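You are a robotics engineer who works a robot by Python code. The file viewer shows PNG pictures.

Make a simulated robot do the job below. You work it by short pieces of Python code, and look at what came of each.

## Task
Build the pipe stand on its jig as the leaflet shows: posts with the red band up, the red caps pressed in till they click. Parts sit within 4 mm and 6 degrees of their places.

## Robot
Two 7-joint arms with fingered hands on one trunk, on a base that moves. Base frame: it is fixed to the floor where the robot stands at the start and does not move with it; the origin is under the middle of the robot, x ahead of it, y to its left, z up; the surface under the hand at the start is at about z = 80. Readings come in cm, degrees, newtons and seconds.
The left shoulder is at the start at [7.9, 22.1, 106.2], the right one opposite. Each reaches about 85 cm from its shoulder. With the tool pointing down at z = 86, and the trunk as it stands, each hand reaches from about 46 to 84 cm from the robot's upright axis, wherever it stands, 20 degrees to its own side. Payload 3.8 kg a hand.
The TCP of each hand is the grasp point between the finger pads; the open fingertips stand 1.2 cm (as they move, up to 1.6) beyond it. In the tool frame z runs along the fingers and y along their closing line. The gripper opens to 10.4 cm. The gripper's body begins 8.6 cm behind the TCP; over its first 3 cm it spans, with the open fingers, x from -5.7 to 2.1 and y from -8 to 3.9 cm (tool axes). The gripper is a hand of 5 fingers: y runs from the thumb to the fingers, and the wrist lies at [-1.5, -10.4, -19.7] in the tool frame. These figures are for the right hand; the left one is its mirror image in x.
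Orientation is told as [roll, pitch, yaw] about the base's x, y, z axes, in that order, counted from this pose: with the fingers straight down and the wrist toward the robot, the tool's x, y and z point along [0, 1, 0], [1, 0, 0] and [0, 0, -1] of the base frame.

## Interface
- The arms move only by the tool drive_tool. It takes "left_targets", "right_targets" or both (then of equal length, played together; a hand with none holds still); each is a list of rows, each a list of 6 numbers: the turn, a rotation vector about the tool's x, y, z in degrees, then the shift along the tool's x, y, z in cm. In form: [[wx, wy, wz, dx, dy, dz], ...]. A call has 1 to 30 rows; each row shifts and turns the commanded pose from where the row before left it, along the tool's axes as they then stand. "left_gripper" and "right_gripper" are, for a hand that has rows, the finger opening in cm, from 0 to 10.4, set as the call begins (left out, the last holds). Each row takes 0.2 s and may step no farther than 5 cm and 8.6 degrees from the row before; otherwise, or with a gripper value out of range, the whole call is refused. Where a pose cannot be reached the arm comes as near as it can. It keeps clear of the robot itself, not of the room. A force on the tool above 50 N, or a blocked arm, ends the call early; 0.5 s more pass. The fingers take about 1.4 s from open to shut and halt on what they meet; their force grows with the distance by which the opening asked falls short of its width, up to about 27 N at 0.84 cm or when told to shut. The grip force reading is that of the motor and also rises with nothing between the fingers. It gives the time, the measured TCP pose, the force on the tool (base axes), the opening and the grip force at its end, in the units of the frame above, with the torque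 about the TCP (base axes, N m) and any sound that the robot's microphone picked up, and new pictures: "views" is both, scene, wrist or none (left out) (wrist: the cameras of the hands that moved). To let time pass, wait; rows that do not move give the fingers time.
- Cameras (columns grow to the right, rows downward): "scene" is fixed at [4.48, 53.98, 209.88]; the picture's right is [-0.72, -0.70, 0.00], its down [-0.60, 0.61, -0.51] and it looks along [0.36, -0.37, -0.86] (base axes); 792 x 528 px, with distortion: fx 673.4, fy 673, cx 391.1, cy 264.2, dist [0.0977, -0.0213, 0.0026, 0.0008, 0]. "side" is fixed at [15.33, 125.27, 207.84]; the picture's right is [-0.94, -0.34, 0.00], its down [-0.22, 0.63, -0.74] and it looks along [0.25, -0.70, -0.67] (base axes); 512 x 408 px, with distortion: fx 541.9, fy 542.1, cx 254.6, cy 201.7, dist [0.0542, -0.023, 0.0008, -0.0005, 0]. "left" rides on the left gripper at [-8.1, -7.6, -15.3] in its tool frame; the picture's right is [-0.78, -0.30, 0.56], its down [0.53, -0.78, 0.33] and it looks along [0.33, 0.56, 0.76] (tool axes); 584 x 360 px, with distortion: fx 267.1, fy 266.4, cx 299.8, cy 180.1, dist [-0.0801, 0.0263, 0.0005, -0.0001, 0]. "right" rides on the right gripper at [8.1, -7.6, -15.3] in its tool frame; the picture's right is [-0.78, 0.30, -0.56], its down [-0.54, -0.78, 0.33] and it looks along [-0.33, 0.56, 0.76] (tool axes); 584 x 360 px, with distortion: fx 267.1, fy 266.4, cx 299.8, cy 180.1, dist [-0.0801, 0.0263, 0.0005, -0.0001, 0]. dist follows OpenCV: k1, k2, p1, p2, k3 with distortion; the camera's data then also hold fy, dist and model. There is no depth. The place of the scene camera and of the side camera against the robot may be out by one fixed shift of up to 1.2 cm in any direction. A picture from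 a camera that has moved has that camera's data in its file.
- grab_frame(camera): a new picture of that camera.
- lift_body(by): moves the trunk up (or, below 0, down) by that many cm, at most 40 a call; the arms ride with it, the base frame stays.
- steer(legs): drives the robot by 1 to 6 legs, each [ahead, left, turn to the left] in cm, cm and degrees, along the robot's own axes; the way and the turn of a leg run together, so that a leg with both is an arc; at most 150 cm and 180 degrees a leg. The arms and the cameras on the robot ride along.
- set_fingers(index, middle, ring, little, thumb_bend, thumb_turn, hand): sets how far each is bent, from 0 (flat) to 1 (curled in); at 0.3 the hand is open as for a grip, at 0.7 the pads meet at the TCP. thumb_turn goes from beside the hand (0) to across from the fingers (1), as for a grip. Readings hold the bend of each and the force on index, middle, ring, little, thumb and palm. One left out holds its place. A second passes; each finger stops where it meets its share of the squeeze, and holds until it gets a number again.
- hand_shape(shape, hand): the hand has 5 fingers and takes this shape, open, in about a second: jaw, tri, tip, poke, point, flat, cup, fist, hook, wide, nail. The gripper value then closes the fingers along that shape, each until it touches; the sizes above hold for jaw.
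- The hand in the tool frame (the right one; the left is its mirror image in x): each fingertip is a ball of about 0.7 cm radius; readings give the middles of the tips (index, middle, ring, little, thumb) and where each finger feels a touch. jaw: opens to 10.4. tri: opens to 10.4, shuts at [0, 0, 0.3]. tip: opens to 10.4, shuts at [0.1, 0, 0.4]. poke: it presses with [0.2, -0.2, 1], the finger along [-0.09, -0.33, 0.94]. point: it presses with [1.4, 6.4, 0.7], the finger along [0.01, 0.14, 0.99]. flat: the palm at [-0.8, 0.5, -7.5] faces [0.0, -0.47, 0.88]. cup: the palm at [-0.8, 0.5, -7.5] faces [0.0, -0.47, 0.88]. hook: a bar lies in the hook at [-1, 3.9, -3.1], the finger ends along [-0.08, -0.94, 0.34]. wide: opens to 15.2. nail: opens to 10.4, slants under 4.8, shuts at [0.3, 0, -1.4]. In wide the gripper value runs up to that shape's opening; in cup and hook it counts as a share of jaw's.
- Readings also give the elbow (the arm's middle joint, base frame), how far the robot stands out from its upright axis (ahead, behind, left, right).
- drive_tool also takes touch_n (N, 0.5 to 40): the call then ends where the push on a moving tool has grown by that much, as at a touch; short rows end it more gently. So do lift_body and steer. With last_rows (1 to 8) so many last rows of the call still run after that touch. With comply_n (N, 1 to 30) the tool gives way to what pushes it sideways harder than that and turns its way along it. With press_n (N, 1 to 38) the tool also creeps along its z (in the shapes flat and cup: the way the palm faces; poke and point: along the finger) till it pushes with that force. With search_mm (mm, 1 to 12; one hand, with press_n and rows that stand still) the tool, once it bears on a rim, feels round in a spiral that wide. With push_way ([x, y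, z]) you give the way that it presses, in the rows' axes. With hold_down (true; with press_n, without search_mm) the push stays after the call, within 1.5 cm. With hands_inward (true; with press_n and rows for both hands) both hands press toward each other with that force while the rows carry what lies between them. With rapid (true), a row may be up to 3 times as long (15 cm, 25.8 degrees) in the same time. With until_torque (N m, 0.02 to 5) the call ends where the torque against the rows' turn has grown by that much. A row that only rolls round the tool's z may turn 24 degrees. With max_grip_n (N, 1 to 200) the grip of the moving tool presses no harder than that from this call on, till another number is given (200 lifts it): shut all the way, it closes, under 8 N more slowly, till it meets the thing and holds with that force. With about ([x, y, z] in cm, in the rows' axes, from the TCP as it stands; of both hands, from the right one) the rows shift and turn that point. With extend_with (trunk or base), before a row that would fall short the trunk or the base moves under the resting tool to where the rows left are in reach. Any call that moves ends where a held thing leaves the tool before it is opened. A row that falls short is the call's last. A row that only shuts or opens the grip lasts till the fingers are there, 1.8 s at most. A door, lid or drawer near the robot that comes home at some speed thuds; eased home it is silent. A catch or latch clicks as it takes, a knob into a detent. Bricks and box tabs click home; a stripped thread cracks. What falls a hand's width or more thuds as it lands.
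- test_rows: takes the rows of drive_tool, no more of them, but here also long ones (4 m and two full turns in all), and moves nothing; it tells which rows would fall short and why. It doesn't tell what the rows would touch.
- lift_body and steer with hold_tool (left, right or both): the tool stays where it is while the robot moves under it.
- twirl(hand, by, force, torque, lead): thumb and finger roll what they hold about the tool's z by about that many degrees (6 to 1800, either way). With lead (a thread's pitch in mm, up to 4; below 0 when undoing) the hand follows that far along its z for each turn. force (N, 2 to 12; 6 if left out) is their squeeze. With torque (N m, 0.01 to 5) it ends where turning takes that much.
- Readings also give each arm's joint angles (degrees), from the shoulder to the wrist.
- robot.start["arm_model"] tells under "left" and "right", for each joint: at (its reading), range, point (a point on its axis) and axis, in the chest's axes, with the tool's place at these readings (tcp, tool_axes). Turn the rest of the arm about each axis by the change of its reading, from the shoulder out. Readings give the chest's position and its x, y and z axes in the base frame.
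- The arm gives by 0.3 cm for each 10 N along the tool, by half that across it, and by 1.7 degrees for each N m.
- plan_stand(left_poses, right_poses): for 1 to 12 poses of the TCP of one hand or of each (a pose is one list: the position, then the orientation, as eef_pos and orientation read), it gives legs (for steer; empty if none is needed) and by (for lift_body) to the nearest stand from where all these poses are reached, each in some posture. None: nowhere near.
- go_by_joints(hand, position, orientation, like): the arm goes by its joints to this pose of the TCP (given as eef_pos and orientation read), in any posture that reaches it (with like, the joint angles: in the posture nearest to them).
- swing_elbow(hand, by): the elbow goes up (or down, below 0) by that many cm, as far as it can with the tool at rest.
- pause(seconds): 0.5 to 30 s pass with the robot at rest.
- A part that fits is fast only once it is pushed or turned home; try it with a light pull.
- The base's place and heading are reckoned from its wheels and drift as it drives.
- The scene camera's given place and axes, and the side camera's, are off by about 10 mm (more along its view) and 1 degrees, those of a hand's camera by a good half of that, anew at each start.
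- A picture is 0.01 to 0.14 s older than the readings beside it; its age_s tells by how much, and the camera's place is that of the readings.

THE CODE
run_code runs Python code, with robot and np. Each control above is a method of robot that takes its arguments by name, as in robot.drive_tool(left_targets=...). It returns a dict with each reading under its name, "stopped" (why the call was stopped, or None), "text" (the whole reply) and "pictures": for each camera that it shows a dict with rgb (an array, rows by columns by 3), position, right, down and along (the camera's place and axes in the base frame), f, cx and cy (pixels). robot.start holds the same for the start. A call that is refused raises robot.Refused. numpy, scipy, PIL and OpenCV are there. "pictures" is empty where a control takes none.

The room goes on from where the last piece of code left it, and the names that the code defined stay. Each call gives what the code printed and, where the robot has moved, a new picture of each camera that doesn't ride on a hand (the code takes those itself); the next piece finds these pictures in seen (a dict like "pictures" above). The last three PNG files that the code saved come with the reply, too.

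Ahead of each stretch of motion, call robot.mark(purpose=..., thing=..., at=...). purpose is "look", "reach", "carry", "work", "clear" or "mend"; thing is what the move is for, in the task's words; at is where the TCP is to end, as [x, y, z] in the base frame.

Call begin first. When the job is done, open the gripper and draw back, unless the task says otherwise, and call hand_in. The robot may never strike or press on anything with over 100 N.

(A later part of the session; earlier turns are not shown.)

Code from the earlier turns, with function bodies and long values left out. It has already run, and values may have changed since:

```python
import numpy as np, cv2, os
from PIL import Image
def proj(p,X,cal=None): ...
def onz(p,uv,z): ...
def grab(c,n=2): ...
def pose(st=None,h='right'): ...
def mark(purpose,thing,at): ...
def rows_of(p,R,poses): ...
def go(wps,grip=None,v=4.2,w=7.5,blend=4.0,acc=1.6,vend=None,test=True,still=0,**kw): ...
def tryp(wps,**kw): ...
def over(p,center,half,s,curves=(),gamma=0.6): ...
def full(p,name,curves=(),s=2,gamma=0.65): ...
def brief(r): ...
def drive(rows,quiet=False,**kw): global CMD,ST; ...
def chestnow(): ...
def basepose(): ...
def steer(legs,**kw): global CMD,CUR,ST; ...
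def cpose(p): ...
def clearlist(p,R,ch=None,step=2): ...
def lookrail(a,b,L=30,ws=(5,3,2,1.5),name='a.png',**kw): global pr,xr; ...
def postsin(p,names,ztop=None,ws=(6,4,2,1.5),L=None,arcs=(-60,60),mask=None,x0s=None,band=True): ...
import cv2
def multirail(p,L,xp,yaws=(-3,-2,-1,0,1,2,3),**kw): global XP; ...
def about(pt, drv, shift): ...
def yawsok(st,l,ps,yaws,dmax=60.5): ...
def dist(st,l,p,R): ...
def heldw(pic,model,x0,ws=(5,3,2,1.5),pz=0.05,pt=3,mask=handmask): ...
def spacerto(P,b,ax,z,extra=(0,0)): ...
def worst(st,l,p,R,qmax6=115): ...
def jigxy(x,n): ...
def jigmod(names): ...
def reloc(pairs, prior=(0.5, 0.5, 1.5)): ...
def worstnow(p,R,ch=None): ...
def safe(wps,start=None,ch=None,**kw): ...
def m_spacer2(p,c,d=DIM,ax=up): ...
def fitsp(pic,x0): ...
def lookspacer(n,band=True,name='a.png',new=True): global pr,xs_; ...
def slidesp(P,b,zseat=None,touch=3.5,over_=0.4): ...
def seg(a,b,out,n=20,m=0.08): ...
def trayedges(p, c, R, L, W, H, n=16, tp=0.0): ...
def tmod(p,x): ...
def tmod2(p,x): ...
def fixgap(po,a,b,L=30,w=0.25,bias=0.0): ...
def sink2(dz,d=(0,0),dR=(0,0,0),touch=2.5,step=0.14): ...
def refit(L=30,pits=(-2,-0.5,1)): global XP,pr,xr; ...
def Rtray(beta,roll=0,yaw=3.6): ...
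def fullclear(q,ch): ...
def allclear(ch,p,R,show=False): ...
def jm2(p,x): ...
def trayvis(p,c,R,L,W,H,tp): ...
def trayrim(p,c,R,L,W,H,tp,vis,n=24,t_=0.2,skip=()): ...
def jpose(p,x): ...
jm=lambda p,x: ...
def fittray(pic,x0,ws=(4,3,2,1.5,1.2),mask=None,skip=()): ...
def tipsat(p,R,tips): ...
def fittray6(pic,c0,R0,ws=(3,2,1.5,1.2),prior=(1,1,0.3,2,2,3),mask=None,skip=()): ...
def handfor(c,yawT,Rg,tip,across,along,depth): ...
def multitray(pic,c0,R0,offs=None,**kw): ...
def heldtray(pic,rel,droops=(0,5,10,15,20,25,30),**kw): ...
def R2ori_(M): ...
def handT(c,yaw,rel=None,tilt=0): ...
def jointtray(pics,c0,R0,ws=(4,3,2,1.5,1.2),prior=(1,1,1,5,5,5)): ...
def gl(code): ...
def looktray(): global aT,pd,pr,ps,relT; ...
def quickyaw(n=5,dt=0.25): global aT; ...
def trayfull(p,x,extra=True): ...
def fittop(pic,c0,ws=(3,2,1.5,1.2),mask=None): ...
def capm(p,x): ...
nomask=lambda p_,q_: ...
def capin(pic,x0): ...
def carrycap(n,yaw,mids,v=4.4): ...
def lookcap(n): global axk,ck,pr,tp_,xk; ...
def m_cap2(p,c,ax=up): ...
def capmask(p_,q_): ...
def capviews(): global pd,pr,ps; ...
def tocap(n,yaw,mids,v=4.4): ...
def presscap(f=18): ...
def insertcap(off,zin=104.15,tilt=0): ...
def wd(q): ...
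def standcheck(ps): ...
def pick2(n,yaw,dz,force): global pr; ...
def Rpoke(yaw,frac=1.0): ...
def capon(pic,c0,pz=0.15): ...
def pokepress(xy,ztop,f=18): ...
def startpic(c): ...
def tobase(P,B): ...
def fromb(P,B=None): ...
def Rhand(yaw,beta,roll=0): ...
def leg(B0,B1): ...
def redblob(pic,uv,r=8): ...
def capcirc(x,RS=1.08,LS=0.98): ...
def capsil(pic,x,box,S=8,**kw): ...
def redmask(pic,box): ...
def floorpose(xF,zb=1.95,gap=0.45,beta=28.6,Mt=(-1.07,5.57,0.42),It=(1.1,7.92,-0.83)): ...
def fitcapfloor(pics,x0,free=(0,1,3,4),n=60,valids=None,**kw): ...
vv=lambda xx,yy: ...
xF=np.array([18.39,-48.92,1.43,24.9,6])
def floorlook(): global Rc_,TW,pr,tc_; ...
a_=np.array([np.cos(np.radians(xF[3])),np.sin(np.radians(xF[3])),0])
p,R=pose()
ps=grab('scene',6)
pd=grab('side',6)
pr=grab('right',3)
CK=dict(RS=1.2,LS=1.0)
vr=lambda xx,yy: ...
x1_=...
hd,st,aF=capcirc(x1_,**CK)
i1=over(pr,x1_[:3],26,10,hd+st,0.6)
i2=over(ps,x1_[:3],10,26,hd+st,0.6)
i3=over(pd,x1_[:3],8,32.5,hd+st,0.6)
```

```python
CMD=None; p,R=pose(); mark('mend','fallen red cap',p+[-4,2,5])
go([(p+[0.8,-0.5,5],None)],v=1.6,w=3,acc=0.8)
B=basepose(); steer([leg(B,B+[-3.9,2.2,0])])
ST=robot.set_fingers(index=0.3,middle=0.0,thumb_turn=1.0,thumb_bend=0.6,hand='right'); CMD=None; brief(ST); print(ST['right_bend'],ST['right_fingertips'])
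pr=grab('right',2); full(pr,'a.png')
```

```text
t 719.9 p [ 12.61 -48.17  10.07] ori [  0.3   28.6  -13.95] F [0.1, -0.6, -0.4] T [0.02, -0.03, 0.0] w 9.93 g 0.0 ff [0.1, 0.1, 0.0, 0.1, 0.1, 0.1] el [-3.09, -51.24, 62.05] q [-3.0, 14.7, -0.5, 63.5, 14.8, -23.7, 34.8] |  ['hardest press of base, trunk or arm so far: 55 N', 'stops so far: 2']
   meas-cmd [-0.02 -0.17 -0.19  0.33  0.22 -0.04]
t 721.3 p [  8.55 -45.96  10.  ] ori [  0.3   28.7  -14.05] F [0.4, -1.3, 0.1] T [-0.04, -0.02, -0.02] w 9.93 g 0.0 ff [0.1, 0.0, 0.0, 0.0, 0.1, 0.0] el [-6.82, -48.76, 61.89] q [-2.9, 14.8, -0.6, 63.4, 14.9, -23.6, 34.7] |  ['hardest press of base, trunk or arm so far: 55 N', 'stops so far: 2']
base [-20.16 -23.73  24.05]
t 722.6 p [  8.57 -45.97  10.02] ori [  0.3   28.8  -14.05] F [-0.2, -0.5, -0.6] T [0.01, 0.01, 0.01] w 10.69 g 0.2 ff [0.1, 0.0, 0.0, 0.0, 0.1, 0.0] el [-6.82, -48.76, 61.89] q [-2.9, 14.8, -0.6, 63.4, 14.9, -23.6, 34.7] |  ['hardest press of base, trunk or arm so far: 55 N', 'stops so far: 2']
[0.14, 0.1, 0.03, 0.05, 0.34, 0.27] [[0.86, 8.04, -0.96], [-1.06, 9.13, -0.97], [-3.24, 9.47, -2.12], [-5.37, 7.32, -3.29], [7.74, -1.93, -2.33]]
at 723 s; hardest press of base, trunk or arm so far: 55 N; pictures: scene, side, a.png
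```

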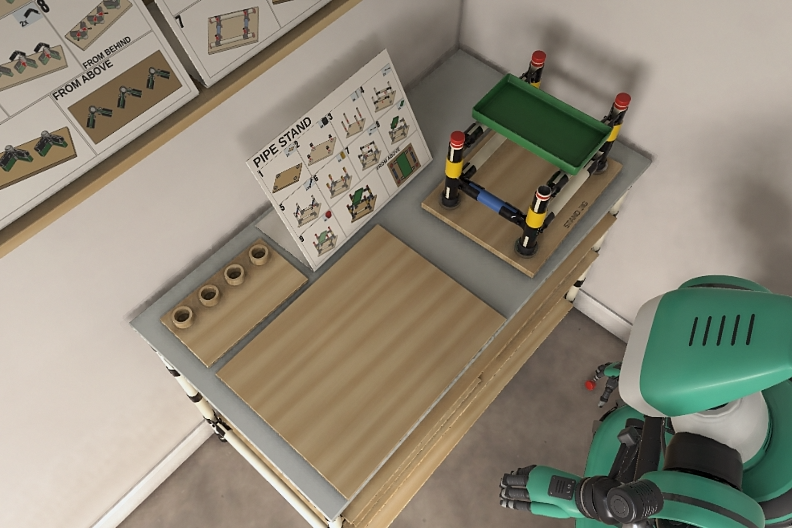

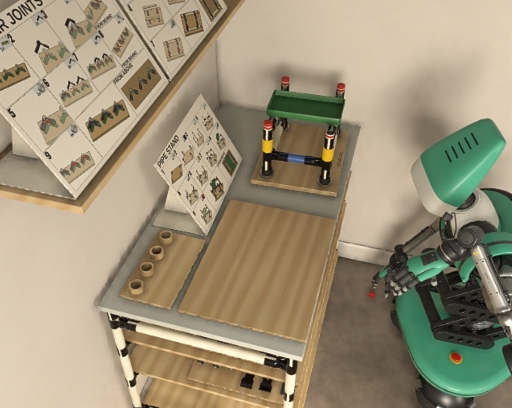

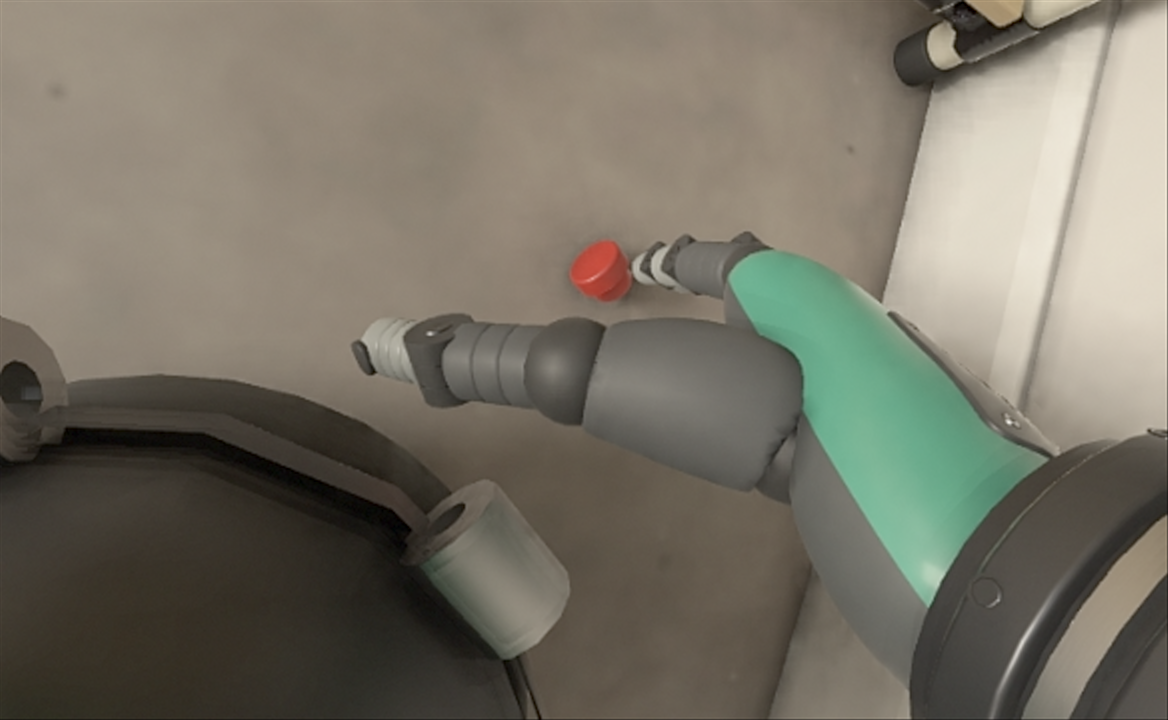

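```python
ST=robot.pause(seconds=0.8); brief(ST); print(ST['right_bend'],ST['right_fingertips'])
pr=grab('right',4); PRF3=pr
c0_=onz(pr,redblob(pr,(300,135),22),1.4)
for el in (8,13):
    xF,fv=fitcapfloor([pr],np.r_[c0_[:2],1.4,63,el],**CK); print(xF,fv)
hd,st,aF=capcirc(xF,**CK)
Image.fromarray(over(pr,xF[:3],30,12,hd+st,0.6)).save('b.png'); full(pr,'a.png')
```

```text
t 723.4 p [  8.57 -45.96  10.02] ori [  0.3   28.8  -14.05] F [0.2, -0.2, 0.9] T [-0.01, -0.01, -0.01] w 10.43 g 0.1 ff [0.0, 0.1, 0.0, 0.0, 0.0, 0.1] el [-6.82, -48.76, 61.89] q [-2.9, 14.8, -0.6, 63.4, 14.9, -23.6, 34.7] |  ['hardest press of base, trunk or arm so far: 55 N', 'stops so far: 2']
[0.23, 0.05, 0.03, 0.05, 0.34, 0.28] [[0.7, 6.83, -0.18], [-1.11, 10.12, -1.43], [-3.24, 9.47, -2.12], [-5.37, 7.32, -3.29], [7.6, -2.7, -2.16]]
[ 16.41 -46.84   1.4   70.23  14.33] 36.83184436953927
[ 16.41 -46.84   1.4   69.87  15.03] 36.80784376723826
at 723 s; hardest press of base, trunk or arm so far: 55 N; pictures: scene, side, b.png, a.png
```

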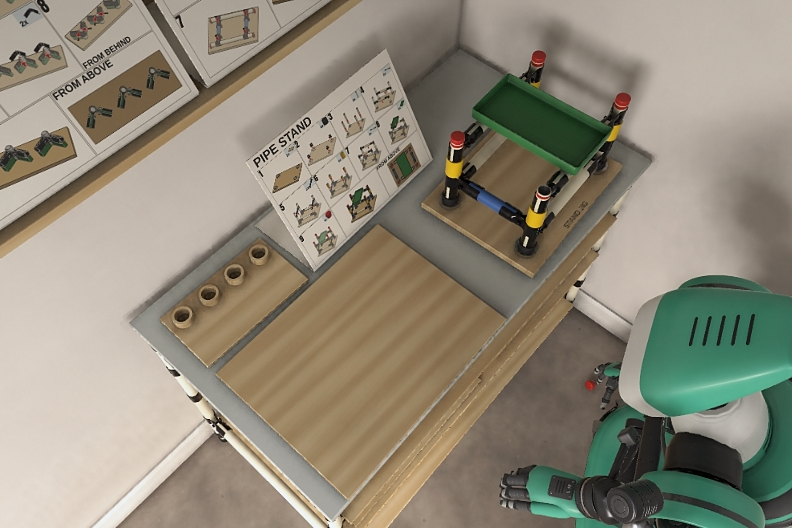

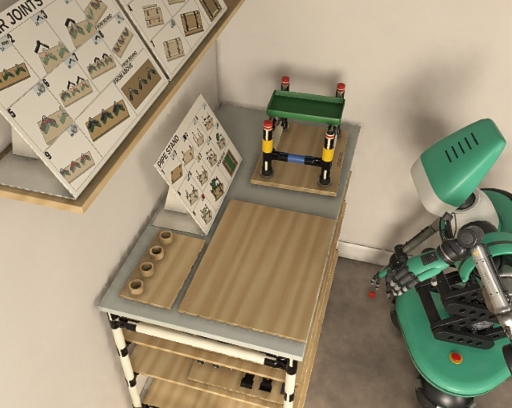

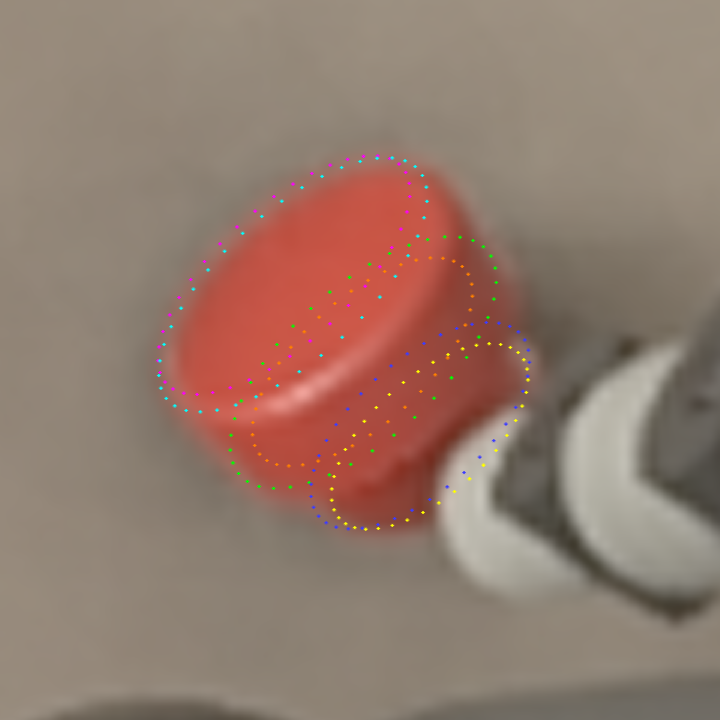

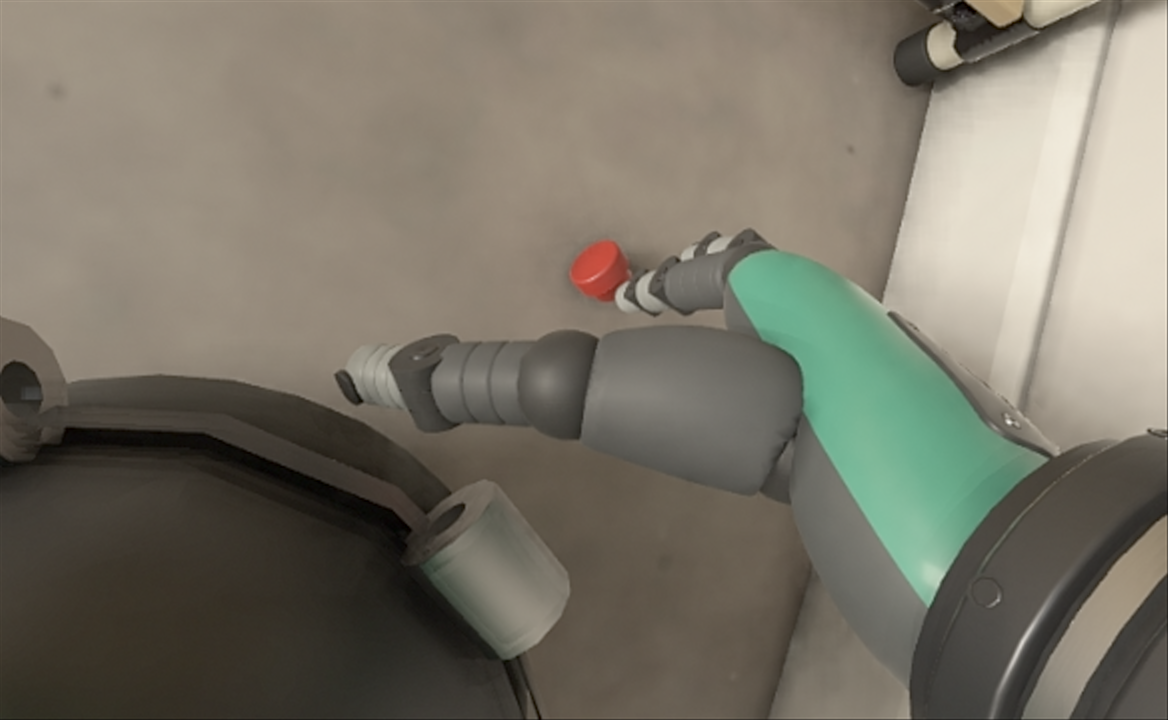

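```python
import inspect
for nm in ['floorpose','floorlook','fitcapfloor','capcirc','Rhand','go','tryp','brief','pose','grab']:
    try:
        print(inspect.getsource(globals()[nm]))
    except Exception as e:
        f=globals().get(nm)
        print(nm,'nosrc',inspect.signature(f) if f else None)
print(CK, xF)
pr=robot.grab_frame(camera='right')
print(type(pr), pr.keys())
```

```text
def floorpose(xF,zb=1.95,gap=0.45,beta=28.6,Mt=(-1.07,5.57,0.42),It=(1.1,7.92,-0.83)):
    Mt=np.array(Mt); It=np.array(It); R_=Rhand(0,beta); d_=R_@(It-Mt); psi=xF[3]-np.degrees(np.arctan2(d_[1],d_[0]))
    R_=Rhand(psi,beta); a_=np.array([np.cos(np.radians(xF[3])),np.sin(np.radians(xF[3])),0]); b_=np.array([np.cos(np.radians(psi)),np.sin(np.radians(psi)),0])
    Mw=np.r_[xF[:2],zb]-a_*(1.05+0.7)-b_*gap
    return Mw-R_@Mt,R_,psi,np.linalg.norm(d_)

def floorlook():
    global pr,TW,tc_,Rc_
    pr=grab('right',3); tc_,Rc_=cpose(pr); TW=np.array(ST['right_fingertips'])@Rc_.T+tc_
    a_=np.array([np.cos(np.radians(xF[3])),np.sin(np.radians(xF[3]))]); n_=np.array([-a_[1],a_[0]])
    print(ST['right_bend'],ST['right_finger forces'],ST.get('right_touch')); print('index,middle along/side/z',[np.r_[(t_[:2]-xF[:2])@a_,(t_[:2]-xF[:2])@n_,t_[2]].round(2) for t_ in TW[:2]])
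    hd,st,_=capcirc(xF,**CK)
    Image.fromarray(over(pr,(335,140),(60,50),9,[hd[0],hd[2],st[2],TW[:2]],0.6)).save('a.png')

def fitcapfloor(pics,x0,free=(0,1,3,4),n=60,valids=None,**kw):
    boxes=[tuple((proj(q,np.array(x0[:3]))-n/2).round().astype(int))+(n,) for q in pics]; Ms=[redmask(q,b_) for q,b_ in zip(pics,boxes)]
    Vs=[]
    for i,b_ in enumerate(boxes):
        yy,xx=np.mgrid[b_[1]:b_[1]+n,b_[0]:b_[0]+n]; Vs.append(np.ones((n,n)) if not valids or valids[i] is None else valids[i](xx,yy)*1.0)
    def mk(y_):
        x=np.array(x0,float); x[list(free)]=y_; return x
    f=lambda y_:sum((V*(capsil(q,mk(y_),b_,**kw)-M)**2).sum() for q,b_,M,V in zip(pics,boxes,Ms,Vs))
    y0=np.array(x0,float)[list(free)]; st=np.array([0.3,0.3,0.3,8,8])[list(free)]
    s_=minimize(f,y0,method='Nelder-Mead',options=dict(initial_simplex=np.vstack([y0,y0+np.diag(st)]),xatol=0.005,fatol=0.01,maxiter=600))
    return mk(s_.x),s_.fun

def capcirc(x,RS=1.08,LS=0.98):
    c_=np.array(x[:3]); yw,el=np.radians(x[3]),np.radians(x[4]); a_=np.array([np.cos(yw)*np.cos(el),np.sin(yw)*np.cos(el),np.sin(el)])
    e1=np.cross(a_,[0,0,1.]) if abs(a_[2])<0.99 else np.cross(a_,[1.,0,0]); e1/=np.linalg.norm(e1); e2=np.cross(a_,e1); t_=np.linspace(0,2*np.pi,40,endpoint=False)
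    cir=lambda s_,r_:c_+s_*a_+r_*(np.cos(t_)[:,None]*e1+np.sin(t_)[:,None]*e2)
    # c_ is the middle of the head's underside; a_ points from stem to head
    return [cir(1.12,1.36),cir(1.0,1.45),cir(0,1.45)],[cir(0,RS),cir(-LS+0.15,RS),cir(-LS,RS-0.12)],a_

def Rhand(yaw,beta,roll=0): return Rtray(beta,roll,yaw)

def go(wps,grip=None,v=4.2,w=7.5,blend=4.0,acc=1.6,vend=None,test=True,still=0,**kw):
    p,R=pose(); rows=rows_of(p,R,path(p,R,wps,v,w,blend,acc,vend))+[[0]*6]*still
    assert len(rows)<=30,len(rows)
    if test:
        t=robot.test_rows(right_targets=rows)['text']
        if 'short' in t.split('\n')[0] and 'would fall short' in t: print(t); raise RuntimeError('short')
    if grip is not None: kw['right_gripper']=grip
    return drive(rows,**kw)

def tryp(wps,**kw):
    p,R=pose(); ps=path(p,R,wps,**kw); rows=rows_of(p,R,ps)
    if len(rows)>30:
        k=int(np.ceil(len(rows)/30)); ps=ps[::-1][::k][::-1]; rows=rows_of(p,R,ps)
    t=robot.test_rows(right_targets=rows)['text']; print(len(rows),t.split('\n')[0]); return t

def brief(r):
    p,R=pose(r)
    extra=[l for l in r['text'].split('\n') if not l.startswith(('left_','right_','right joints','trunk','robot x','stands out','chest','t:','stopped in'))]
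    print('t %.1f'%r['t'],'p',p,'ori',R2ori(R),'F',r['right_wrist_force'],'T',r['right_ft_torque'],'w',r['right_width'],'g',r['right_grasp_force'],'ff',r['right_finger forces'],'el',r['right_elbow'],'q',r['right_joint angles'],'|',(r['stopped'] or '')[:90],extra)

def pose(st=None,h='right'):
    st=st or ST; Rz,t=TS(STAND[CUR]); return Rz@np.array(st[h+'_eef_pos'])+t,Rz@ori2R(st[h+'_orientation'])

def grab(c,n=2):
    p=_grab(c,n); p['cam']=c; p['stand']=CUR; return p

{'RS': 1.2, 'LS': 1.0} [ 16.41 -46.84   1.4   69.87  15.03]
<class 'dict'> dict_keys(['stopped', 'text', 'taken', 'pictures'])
at 723 s; hardest press of base, trunk or arm so far: 55 N; pictures: none, as the robot has not moved
```

```python
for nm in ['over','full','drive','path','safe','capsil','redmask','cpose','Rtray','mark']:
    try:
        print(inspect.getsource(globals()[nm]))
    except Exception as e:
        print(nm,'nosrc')
print(ST['text'])
pr=grab('right',3); ps=grab('scene',2)
Image.fromarray(pr['rgb']).resize((1168,720),Image.LANCZOS).save('a.png')
Image.fromarray(ps['rgb']).save('b.png')
```

```text
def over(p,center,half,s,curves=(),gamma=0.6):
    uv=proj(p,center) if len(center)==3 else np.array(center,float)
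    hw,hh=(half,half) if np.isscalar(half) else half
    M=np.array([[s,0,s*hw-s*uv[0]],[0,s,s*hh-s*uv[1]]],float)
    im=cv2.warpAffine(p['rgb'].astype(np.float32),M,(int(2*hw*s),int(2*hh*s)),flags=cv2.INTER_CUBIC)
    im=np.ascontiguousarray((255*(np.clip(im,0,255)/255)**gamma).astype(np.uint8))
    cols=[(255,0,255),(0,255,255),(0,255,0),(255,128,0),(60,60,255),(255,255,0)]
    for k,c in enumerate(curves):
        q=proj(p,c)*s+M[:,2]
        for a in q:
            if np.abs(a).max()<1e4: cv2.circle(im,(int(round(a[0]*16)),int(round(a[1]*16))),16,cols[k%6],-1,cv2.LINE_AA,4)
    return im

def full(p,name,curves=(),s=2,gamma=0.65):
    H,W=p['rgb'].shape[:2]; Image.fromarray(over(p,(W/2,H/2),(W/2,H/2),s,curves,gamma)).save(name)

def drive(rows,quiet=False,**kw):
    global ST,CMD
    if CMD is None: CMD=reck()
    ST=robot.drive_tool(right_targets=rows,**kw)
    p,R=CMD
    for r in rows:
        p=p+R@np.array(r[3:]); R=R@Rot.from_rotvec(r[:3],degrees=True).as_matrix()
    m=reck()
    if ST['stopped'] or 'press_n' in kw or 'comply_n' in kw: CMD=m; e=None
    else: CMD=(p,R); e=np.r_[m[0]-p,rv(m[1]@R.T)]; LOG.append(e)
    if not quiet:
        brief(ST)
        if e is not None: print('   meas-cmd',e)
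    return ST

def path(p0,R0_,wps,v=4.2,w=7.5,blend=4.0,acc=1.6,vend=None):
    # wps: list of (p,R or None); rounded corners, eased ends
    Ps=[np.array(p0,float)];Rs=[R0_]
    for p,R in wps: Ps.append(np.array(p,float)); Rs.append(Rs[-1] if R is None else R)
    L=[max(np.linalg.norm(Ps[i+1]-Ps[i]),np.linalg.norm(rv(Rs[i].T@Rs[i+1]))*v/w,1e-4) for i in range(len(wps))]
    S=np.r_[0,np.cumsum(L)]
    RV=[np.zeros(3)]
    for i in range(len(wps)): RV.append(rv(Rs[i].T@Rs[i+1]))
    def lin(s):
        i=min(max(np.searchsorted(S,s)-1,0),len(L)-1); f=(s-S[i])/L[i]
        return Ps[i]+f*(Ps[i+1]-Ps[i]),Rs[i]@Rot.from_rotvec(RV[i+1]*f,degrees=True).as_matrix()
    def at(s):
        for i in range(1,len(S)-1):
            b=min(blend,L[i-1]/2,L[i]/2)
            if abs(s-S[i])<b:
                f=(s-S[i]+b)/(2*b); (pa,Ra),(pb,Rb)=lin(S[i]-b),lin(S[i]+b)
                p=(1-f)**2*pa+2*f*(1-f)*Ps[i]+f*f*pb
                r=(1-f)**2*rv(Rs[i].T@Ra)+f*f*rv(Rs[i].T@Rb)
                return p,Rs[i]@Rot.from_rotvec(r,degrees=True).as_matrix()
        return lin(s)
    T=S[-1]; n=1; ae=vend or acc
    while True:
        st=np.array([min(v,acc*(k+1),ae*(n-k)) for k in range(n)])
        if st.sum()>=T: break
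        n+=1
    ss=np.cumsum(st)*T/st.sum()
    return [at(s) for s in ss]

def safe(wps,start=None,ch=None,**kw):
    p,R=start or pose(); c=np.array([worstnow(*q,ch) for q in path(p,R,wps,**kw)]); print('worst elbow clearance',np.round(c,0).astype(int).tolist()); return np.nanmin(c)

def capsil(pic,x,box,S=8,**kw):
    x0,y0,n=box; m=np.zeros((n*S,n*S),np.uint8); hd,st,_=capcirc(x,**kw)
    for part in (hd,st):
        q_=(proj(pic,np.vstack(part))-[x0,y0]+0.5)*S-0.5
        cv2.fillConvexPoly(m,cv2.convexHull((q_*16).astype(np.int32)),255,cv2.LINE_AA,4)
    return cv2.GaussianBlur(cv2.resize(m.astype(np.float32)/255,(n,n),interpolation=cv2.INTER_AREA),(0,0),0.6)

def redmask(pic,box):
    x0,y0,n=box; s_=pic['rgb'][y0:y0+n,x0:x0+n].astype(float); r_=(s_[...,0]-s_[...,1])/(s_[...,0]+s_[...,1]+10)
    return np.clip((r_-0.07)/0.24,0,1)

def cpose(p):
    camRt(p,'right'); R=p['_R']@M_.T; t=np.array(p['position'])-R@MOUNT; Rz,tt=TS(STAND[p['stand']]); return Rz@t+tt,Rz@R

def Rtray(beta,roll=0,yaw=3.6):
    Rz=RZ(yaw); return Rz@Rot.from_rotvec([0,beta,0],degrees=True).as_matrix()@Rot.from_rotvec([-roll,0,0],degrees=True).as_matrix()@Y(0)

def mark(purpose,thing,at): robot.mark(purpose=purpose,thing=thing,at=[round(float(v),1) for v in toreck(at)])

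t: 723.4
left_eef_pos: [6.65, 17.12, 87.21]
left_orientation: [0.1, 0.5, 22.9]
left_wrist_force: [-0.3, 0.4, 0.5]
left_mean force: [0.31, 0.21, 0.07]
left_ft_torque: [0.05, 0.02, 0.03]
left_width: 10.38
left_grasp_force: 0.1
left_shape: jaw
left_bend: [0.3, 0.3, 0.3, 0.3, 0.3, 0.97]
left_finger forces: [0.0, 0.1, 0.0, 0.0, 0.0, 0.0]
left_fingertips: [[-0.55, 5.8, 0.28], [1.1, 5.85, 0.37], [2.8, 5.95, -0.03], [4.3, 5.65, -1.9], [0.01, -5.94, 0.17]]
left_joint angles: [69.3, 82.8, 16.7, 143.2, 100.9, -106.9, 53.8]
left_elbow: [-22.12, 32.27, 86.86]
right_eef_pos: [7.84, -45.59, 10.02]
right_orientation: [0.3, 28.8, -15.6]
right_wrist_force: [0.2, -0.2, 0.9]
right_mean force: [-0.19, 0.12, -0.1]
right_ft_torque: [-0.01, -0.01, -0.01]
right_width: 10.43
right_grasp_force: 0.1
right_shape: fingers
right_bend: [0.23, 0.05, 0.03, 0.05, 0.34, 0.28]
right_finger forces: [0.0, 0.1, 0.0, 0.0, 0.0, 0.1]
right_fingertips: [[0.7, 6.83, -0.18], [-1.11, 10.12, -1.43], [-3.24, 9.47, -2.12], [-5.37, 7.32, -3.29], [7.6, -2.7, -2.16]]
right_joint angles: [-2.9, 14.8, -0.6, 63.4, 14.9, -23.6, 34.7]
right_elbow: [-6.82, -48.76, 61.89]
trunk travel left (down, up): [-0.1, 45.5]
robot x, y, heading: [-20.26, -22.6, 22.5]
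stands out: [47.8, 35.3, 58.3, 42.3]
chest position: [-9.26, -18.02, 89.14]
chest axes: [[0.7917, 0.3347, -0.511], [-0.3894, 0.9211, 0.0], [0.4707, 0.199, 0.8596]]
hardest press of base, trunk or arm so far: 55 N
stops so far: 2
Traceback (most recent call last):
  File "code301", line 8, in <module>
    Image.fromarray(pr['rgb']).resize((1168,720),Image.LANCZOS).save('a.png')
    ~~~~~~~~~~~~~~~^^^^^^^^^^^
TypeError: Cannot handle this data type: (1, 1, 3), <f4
at 723 s; hardest press of base, trunk or arm so far: 55 N; pictures: none, as the robot has not moved
```

```python
hd,st_,a_=capcirc(xF,**CK)
full(pr,'a.png',[hd[0],hd[2],st_[2]])
full(ps,'b.png',s=1.3)
Image.fromarray(over(pr,xF[:3],(40,32),12,[],0.6)).save('c.png')
```

```text
at 723 s; hardest press of base, trunk or arm so far: 55 N; pictures: a.png, b.png, c.png
```

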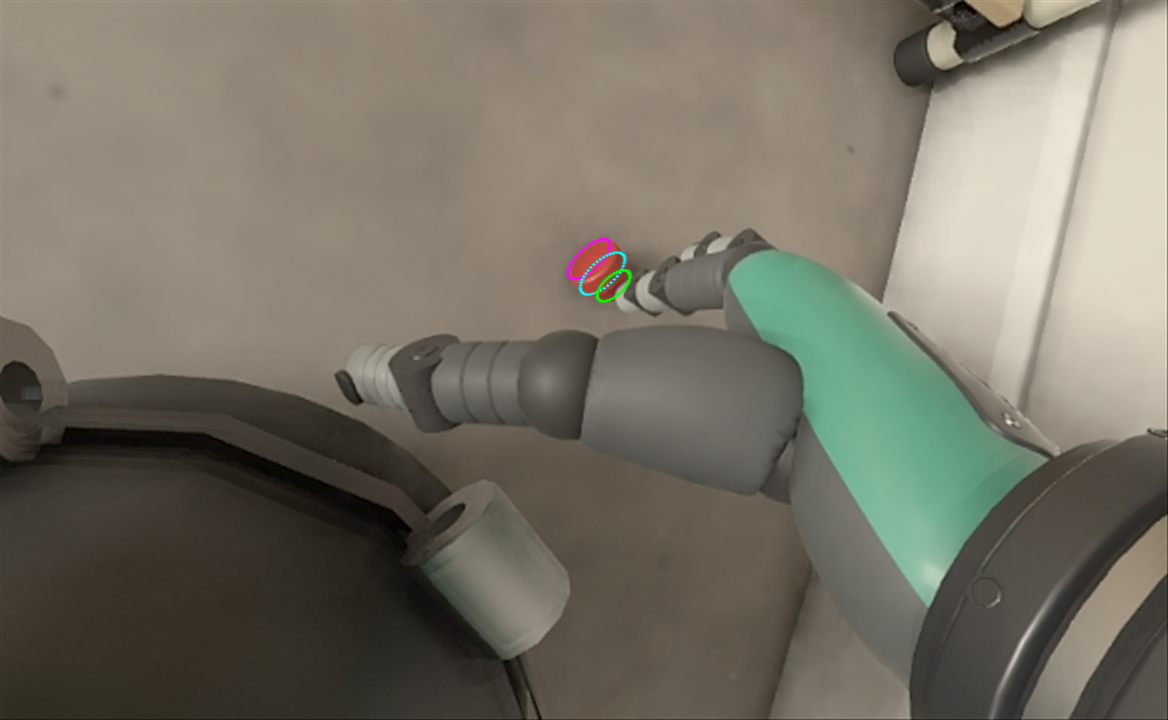

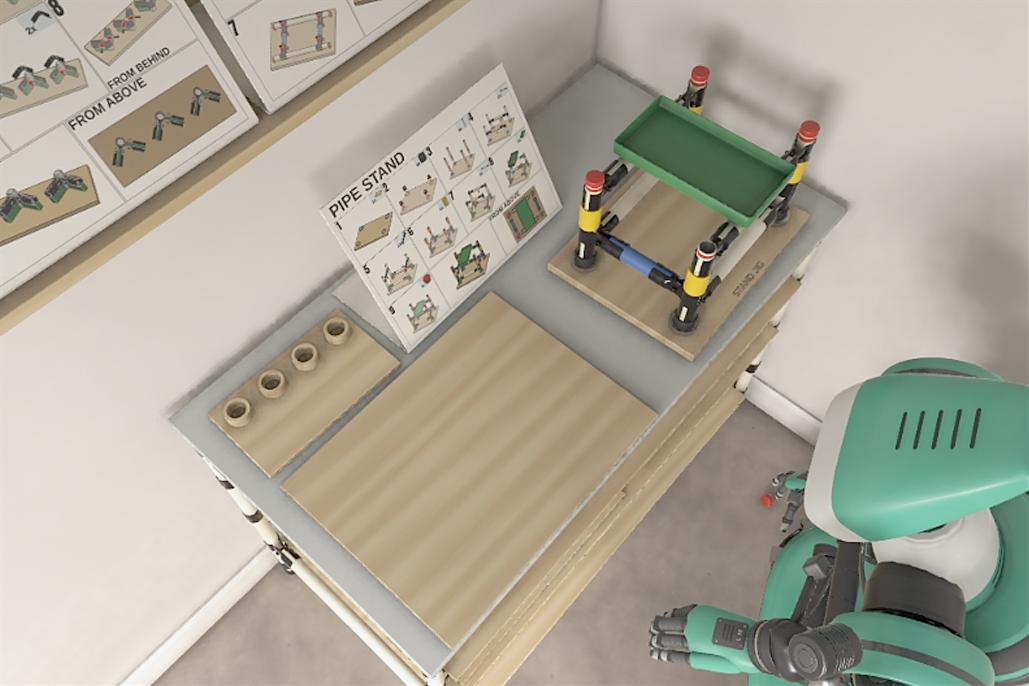

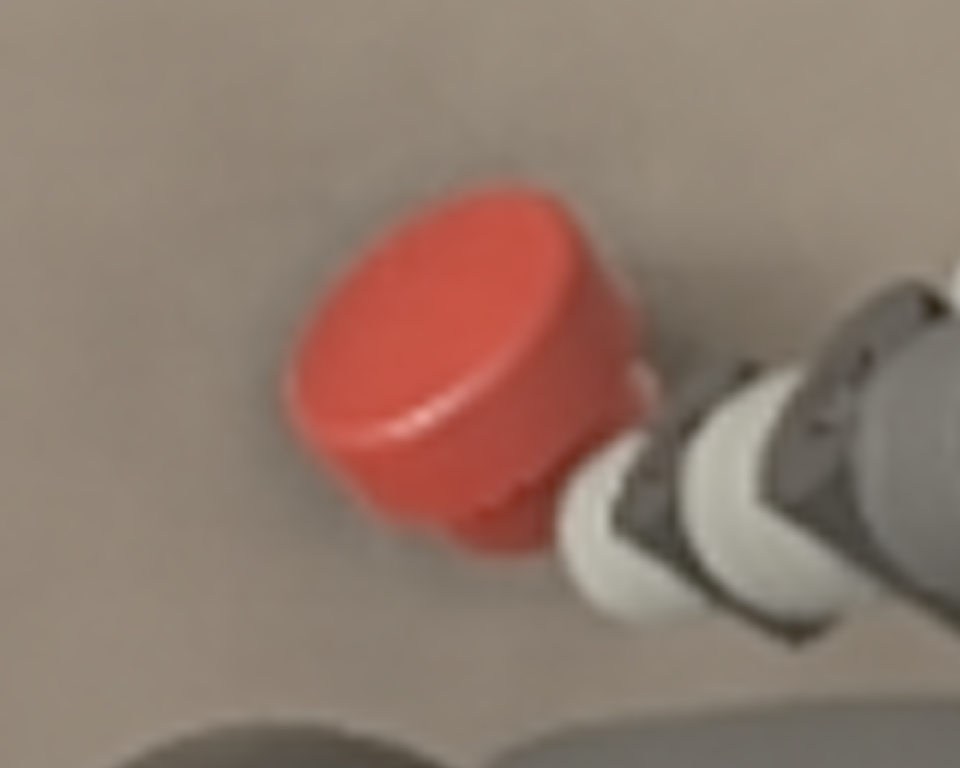

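```python
uv=proj(pr,xF[:3]); print(uv)
# occlusion by the index finger: circle round its ball + everything to the right of it
cx_,cy_=uv[0]+(630-480)/12,uv[1]+(525-384)/12
val=lambda xx,yy: ~(((xx-cx_)**2+(yy-cy_)**2<(95/12)**2)|((xx>uv[0]+(640-480)/12)&(yy>uv[1]+(360-384)/12)))
for kw in (CK,dict(RS=1.08,LS=1.0),dict(RS=1.14,LS=0.95)):
    x_,f_=fitcapfloor([pr],xF,valids=[val],**kw); print(kw,x_.round(2),round(f_,2))
xF,_=fitcapfloor([pr],xF,valids=[val],**CK)
hd,st_,a_=capcirc(xF,**CK)
Image.fromarray(over(pr,xF[:3],(40,32),12,[hd[0],hd[2],st_[2]],0.6)).save('c.png')
print(chestnow())
def floorpose2(xF,beta=32,zm=1.35,Mt=(-1.11,9.9,-1.33),It=(0.7,7.0,-0.27),bias=0.0):
    Mt=np.array(Mt); It=np.array(It); R_=Rhand(0,beta); d_=R_@(It-Mt); psi=xF[3]-np.degrees(np.arctan2(d_[1],d_[0]))
    R_=Rhand(psi,beta); a_=np.array([np.cos(np.radians(xF[3])),np.sin(np.radians(xF[3])),0])
    Mw=np.r_[xF[:2],zm]-a_*(1.68+bias)
    return Mw-R_@Mt,R_,psi,R_@(It-Mt)
for b_ in (26,29,32,35,38):
    p_,R_,psi,d_=floorpose2(xF,b_); print(b_,p_.round(2),round(psi,1),d_.round(2),np.linalg.norm(d_).round(2))
    t=tryp([(p_+[0,0,3.5],R_),(p_,R_)])
```

```text
[300.81 136.35]
{'RS': 1.2, 'LS': 1.0} [ 16.36 -46.94   1.4   72.33  29.42] 14.46
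{'RS': 1.08, 'LS': 1.0} [ 16.34 -46.95   1.4   72.14  31.83] 17.86
{'RS': 1.14, 'LS': 0.95} [ 16.34 -46.94   1.4   72.45  32.14] 16.26
(array([[ 0.78, -0.41,  0.47],
       [ 0.36,  0.91,  0.21],
       [-0.51,  0.  ,  0.86]]), array([ -9.27, -18.86,  89.14]))
26 [ 14.83 -39.05   4.49] -77.2 [1.08 3.4  0.32] 3.58
11 every row is in reach
29 [ 14.84 -39.22   4.99] -77.0 [1.08 3.38 0.48] 3.58
11 every row is in reach
32 [ 14.85 -39.42   5.47] -76.7 [1.07 3.36 0.64] 3.58
11 every row is in reach
35 [ 14.85 -39.65   5.94] -76.4 [1.06 3.32 0.8 ] 3.58
11 every row is in reach
38 [ 14.85 -39.9    6.4 ] -76.0 [1.05 3.29 0.95] 3.58
11 every row is in reach
at 723 s; hardest press of base, trunk or arm so far: 55 N; pictures: scene, side, c.png
```

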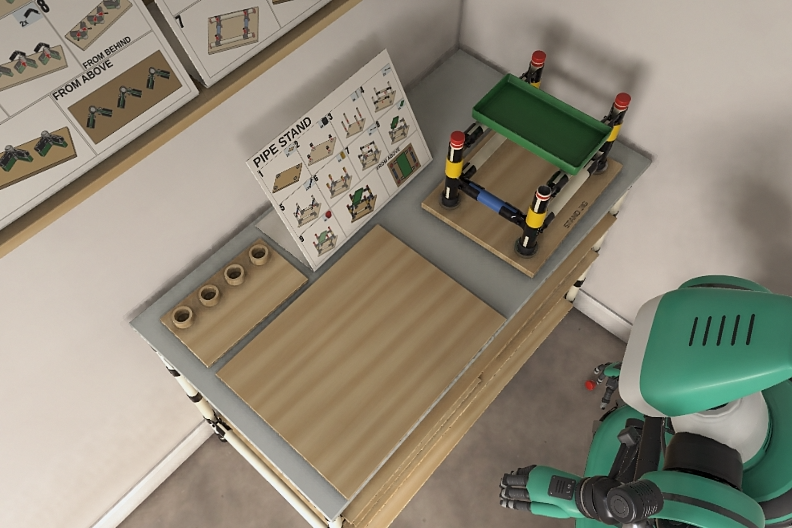

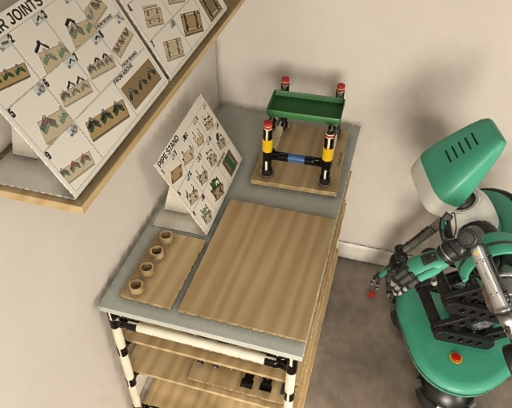

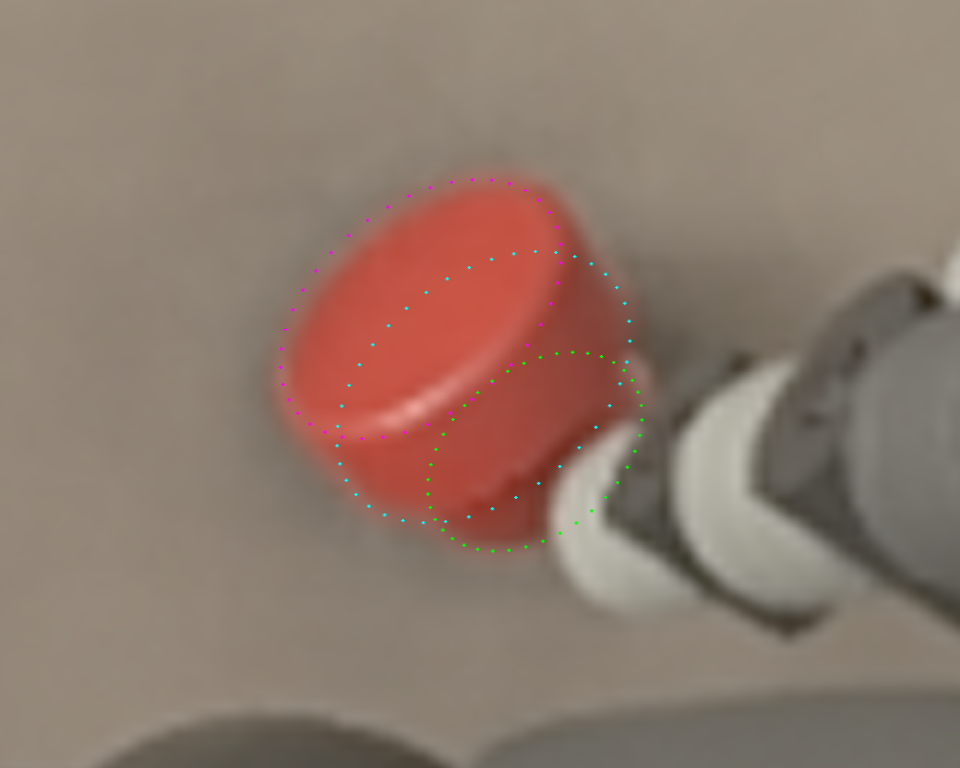

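```python
BETA=32
p_,R_,psi,d_=floorpose2(xF,BETA)
mark('mend','red cap',p_+[0,0,3.6])
pr_prev=pr; val_prev=val
go([(p_+[0,0,3.6],R_)],still=1)
ST=robot.set_fingers(index=0.33,middle=0.0,hand='right'); CMD=None; brief(ST)
print(ST['right_bend'],ST['right_fingertips'])
pr=grab('right',3)
hd,st_,a_=capcirc(xF,**CK)
tc_,Rc_=cpose(pr); TW=np.array(ST['right_fingertips'])@Rc_.T+tc_
full(pr,'a.png',[hd[0],hd[2],st_[2],TW])
Image.fromarray(over(pr,xF[:3],(45,36),11,[hd[0],hd[2],st_[2],TW],0.6)).save('c.png')
```

```text
t 726.3 p [ 14.99 -39.58   9.15] ori [  0.3   31.9  -76.55] F [-0.9, 0.3, 0.2] T [0.02, -0.04, -0.01] w 9.45 g 0.0 ff [0.1, 0.0, 0.0, 0.0, 0.0, 0.1] el [-3.06, -45.89, 59.6] q [7.3, 12.0, -4.2, 59.3, 7.5, -36.5, 103.7] |  ['hardest press of base, trunk or arm so far: 55 N', 'stops so far: 2']
   meas-cmd [ 0.14 -0.16  0.08 -0.05 -0.27  0.04]
t 727.5 p [ 14.99 -39.57   9.15] ori [  0.3   31.9  -76.55] F [-0.2, -0.1, -0.3] T [-0.02, 0.01, -0.01] w 8.97 g 0.0 ff [0.0, 0.0, 0.0, 0.0, 0.0, 0.0] el [-3.06, -45.89, 59.6] q [7.3, 12.0, -4.2, 59.3, 7.5, -36.5, 103.6] |  ['hardest press of base, trunk or arm so far: 55 N', 'stops so far: 2']
[0.34, 0.01, 0.03, 0.05, 0.33, 0.44] [[0.61, 5.47, 0.39], [-1.08, 10.58, -1.87], [-3.24, 9.47, -2.12], [-5.37, 7.32, -3.29], [6.08, -3.33, -1.0]]
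at 728 s; hardest press of base, trunk or arm so far: 55 N; pictures: scene, side, a.png, c.png
```

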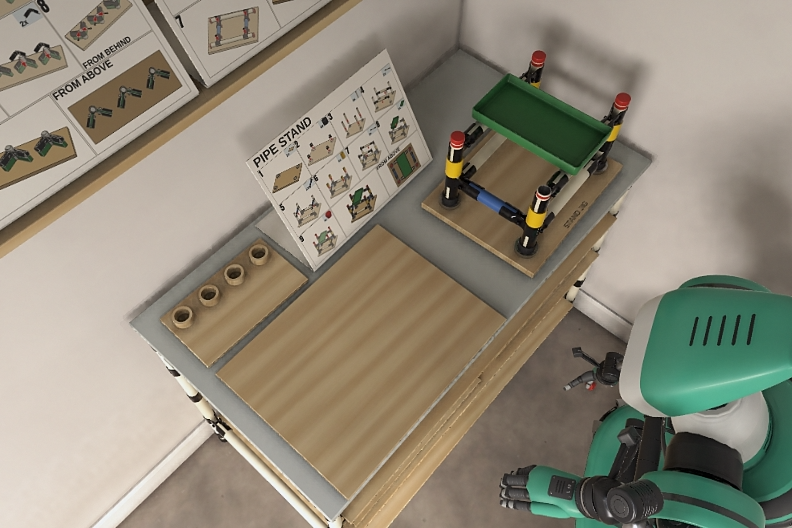

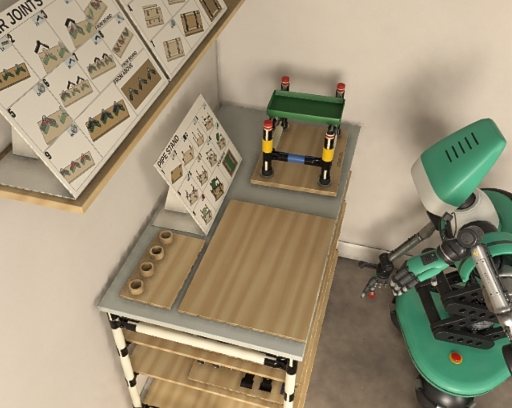

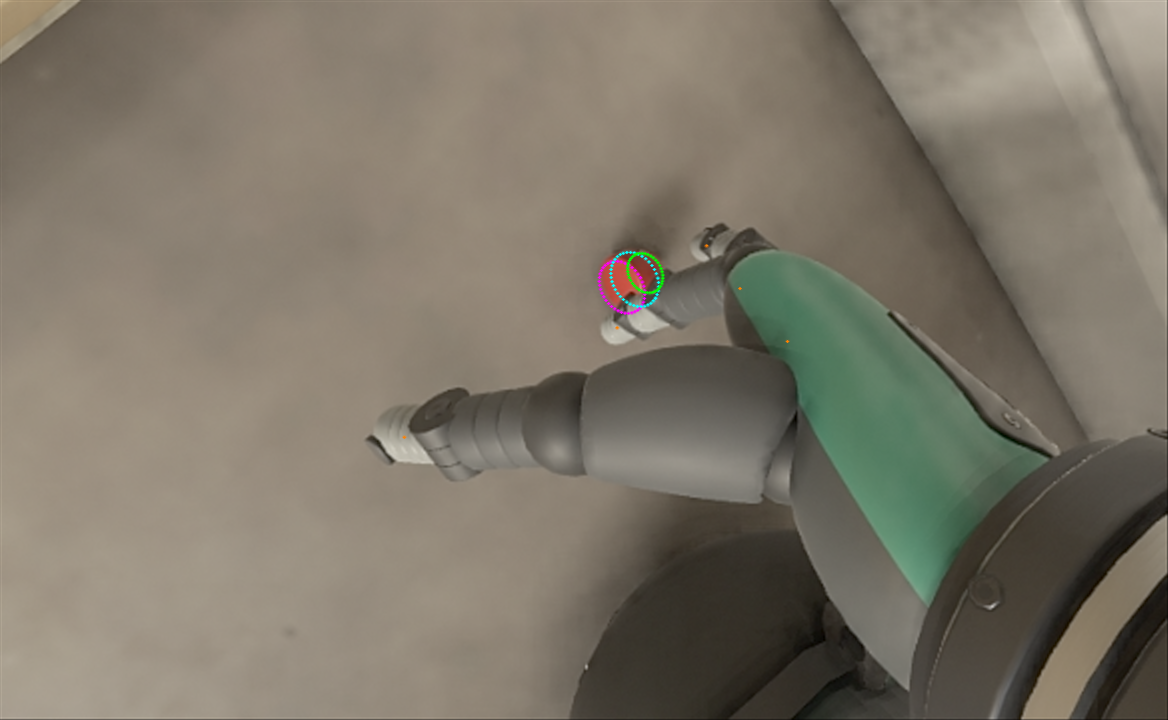

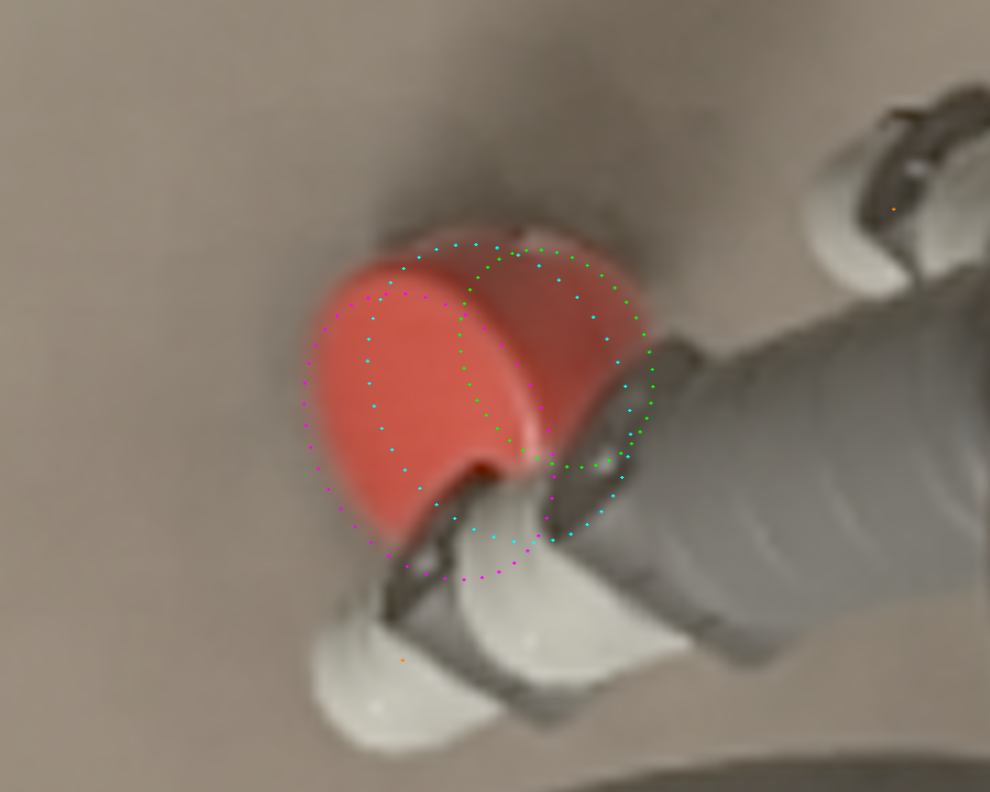

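```python
from matplotlib.path import Path as MPath
```

```text
Traceback (most recent call last):
  File "code305", line 1, in <module>
    from matplotlib.path import Path as MPath
ModuleNotFoundError: No module named 'matplotlib'
at 728 s; hardest press of base, trunk or arm so far: 55 N; pictures: none, as the robot has not moved
```

```python
def polyvalid(poly_zoom,uv0,cen,s):
    P_=(np.array(poly_zoom,float)-cen)/s+uv0
    def f(xx,yy):
        m=np.zeros(xx.shape,np.uint8); cv2.fillPoly(m,[np.round((P_-[xx[0,0],yy[0,0]])*16).astype(np.int32)],1,cv2.LINE_8,4); return m==0
    return f
uv2=proj(pr,xF[:3])
val2=polyvalid([(385,545),(465,450),(535,455),(590,390),(675,325),(990,240),(990,790),(290,790),(300,630)],uv2,np.array([495,396]),11)
for kw in (CK,dict(RS=1.08,LS=1.0)):
  for free in ((0,1,3,4),(0,1,2,3,4)):
    x_,f_=fitcapfloor([pr_prev,pr],xF,free=free,valids=[val_prev,val2],**kw); print(kw,x_.round(2),round(f_,2))
x1_,f_=fitcapfloor([pr],xF,valids=[val2],**CK); print('alone',x1_.round(2),f_)
xG,_=fitcapfloor([pr_prev,pr],xF,free=(0,1,2,3,4),valids=[val_prev,val2],**CK)
hd,st_,a_=capcirc(xG,**CK)
Image.fromarray(np.hstack([over(q_,xF[:3],(25,25),14,[hd[0],hd[2],st_[2]],0.6) for q_ in (pr_prev,pr)])).save('c.png')
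```

```text
{'RS': 1.2, 'LS': 1.0} [ 16.42 -46.98   1.4   70.62  24.89] 36.23
{'RS': 1.2, 'LS': 1.0} [ 16.43 -47.03   1.24  71.4   28.23] 34.37
{'RS': 1.08, 'LS': 1.0} [ 16.41 -47.     1.4   70.58  26.25] 52.68
{'RS': 1.08, 'LS': 1.0} [ 16.42 -47.05   1.22  71.14  28.38] 49.93
alone [ 16.46 -47.04   1.4   65.46  26.82] 6.442630634410823
at 728 s; hardest press of base, trunk or arm so far: 55 N; pictures: c.png
```

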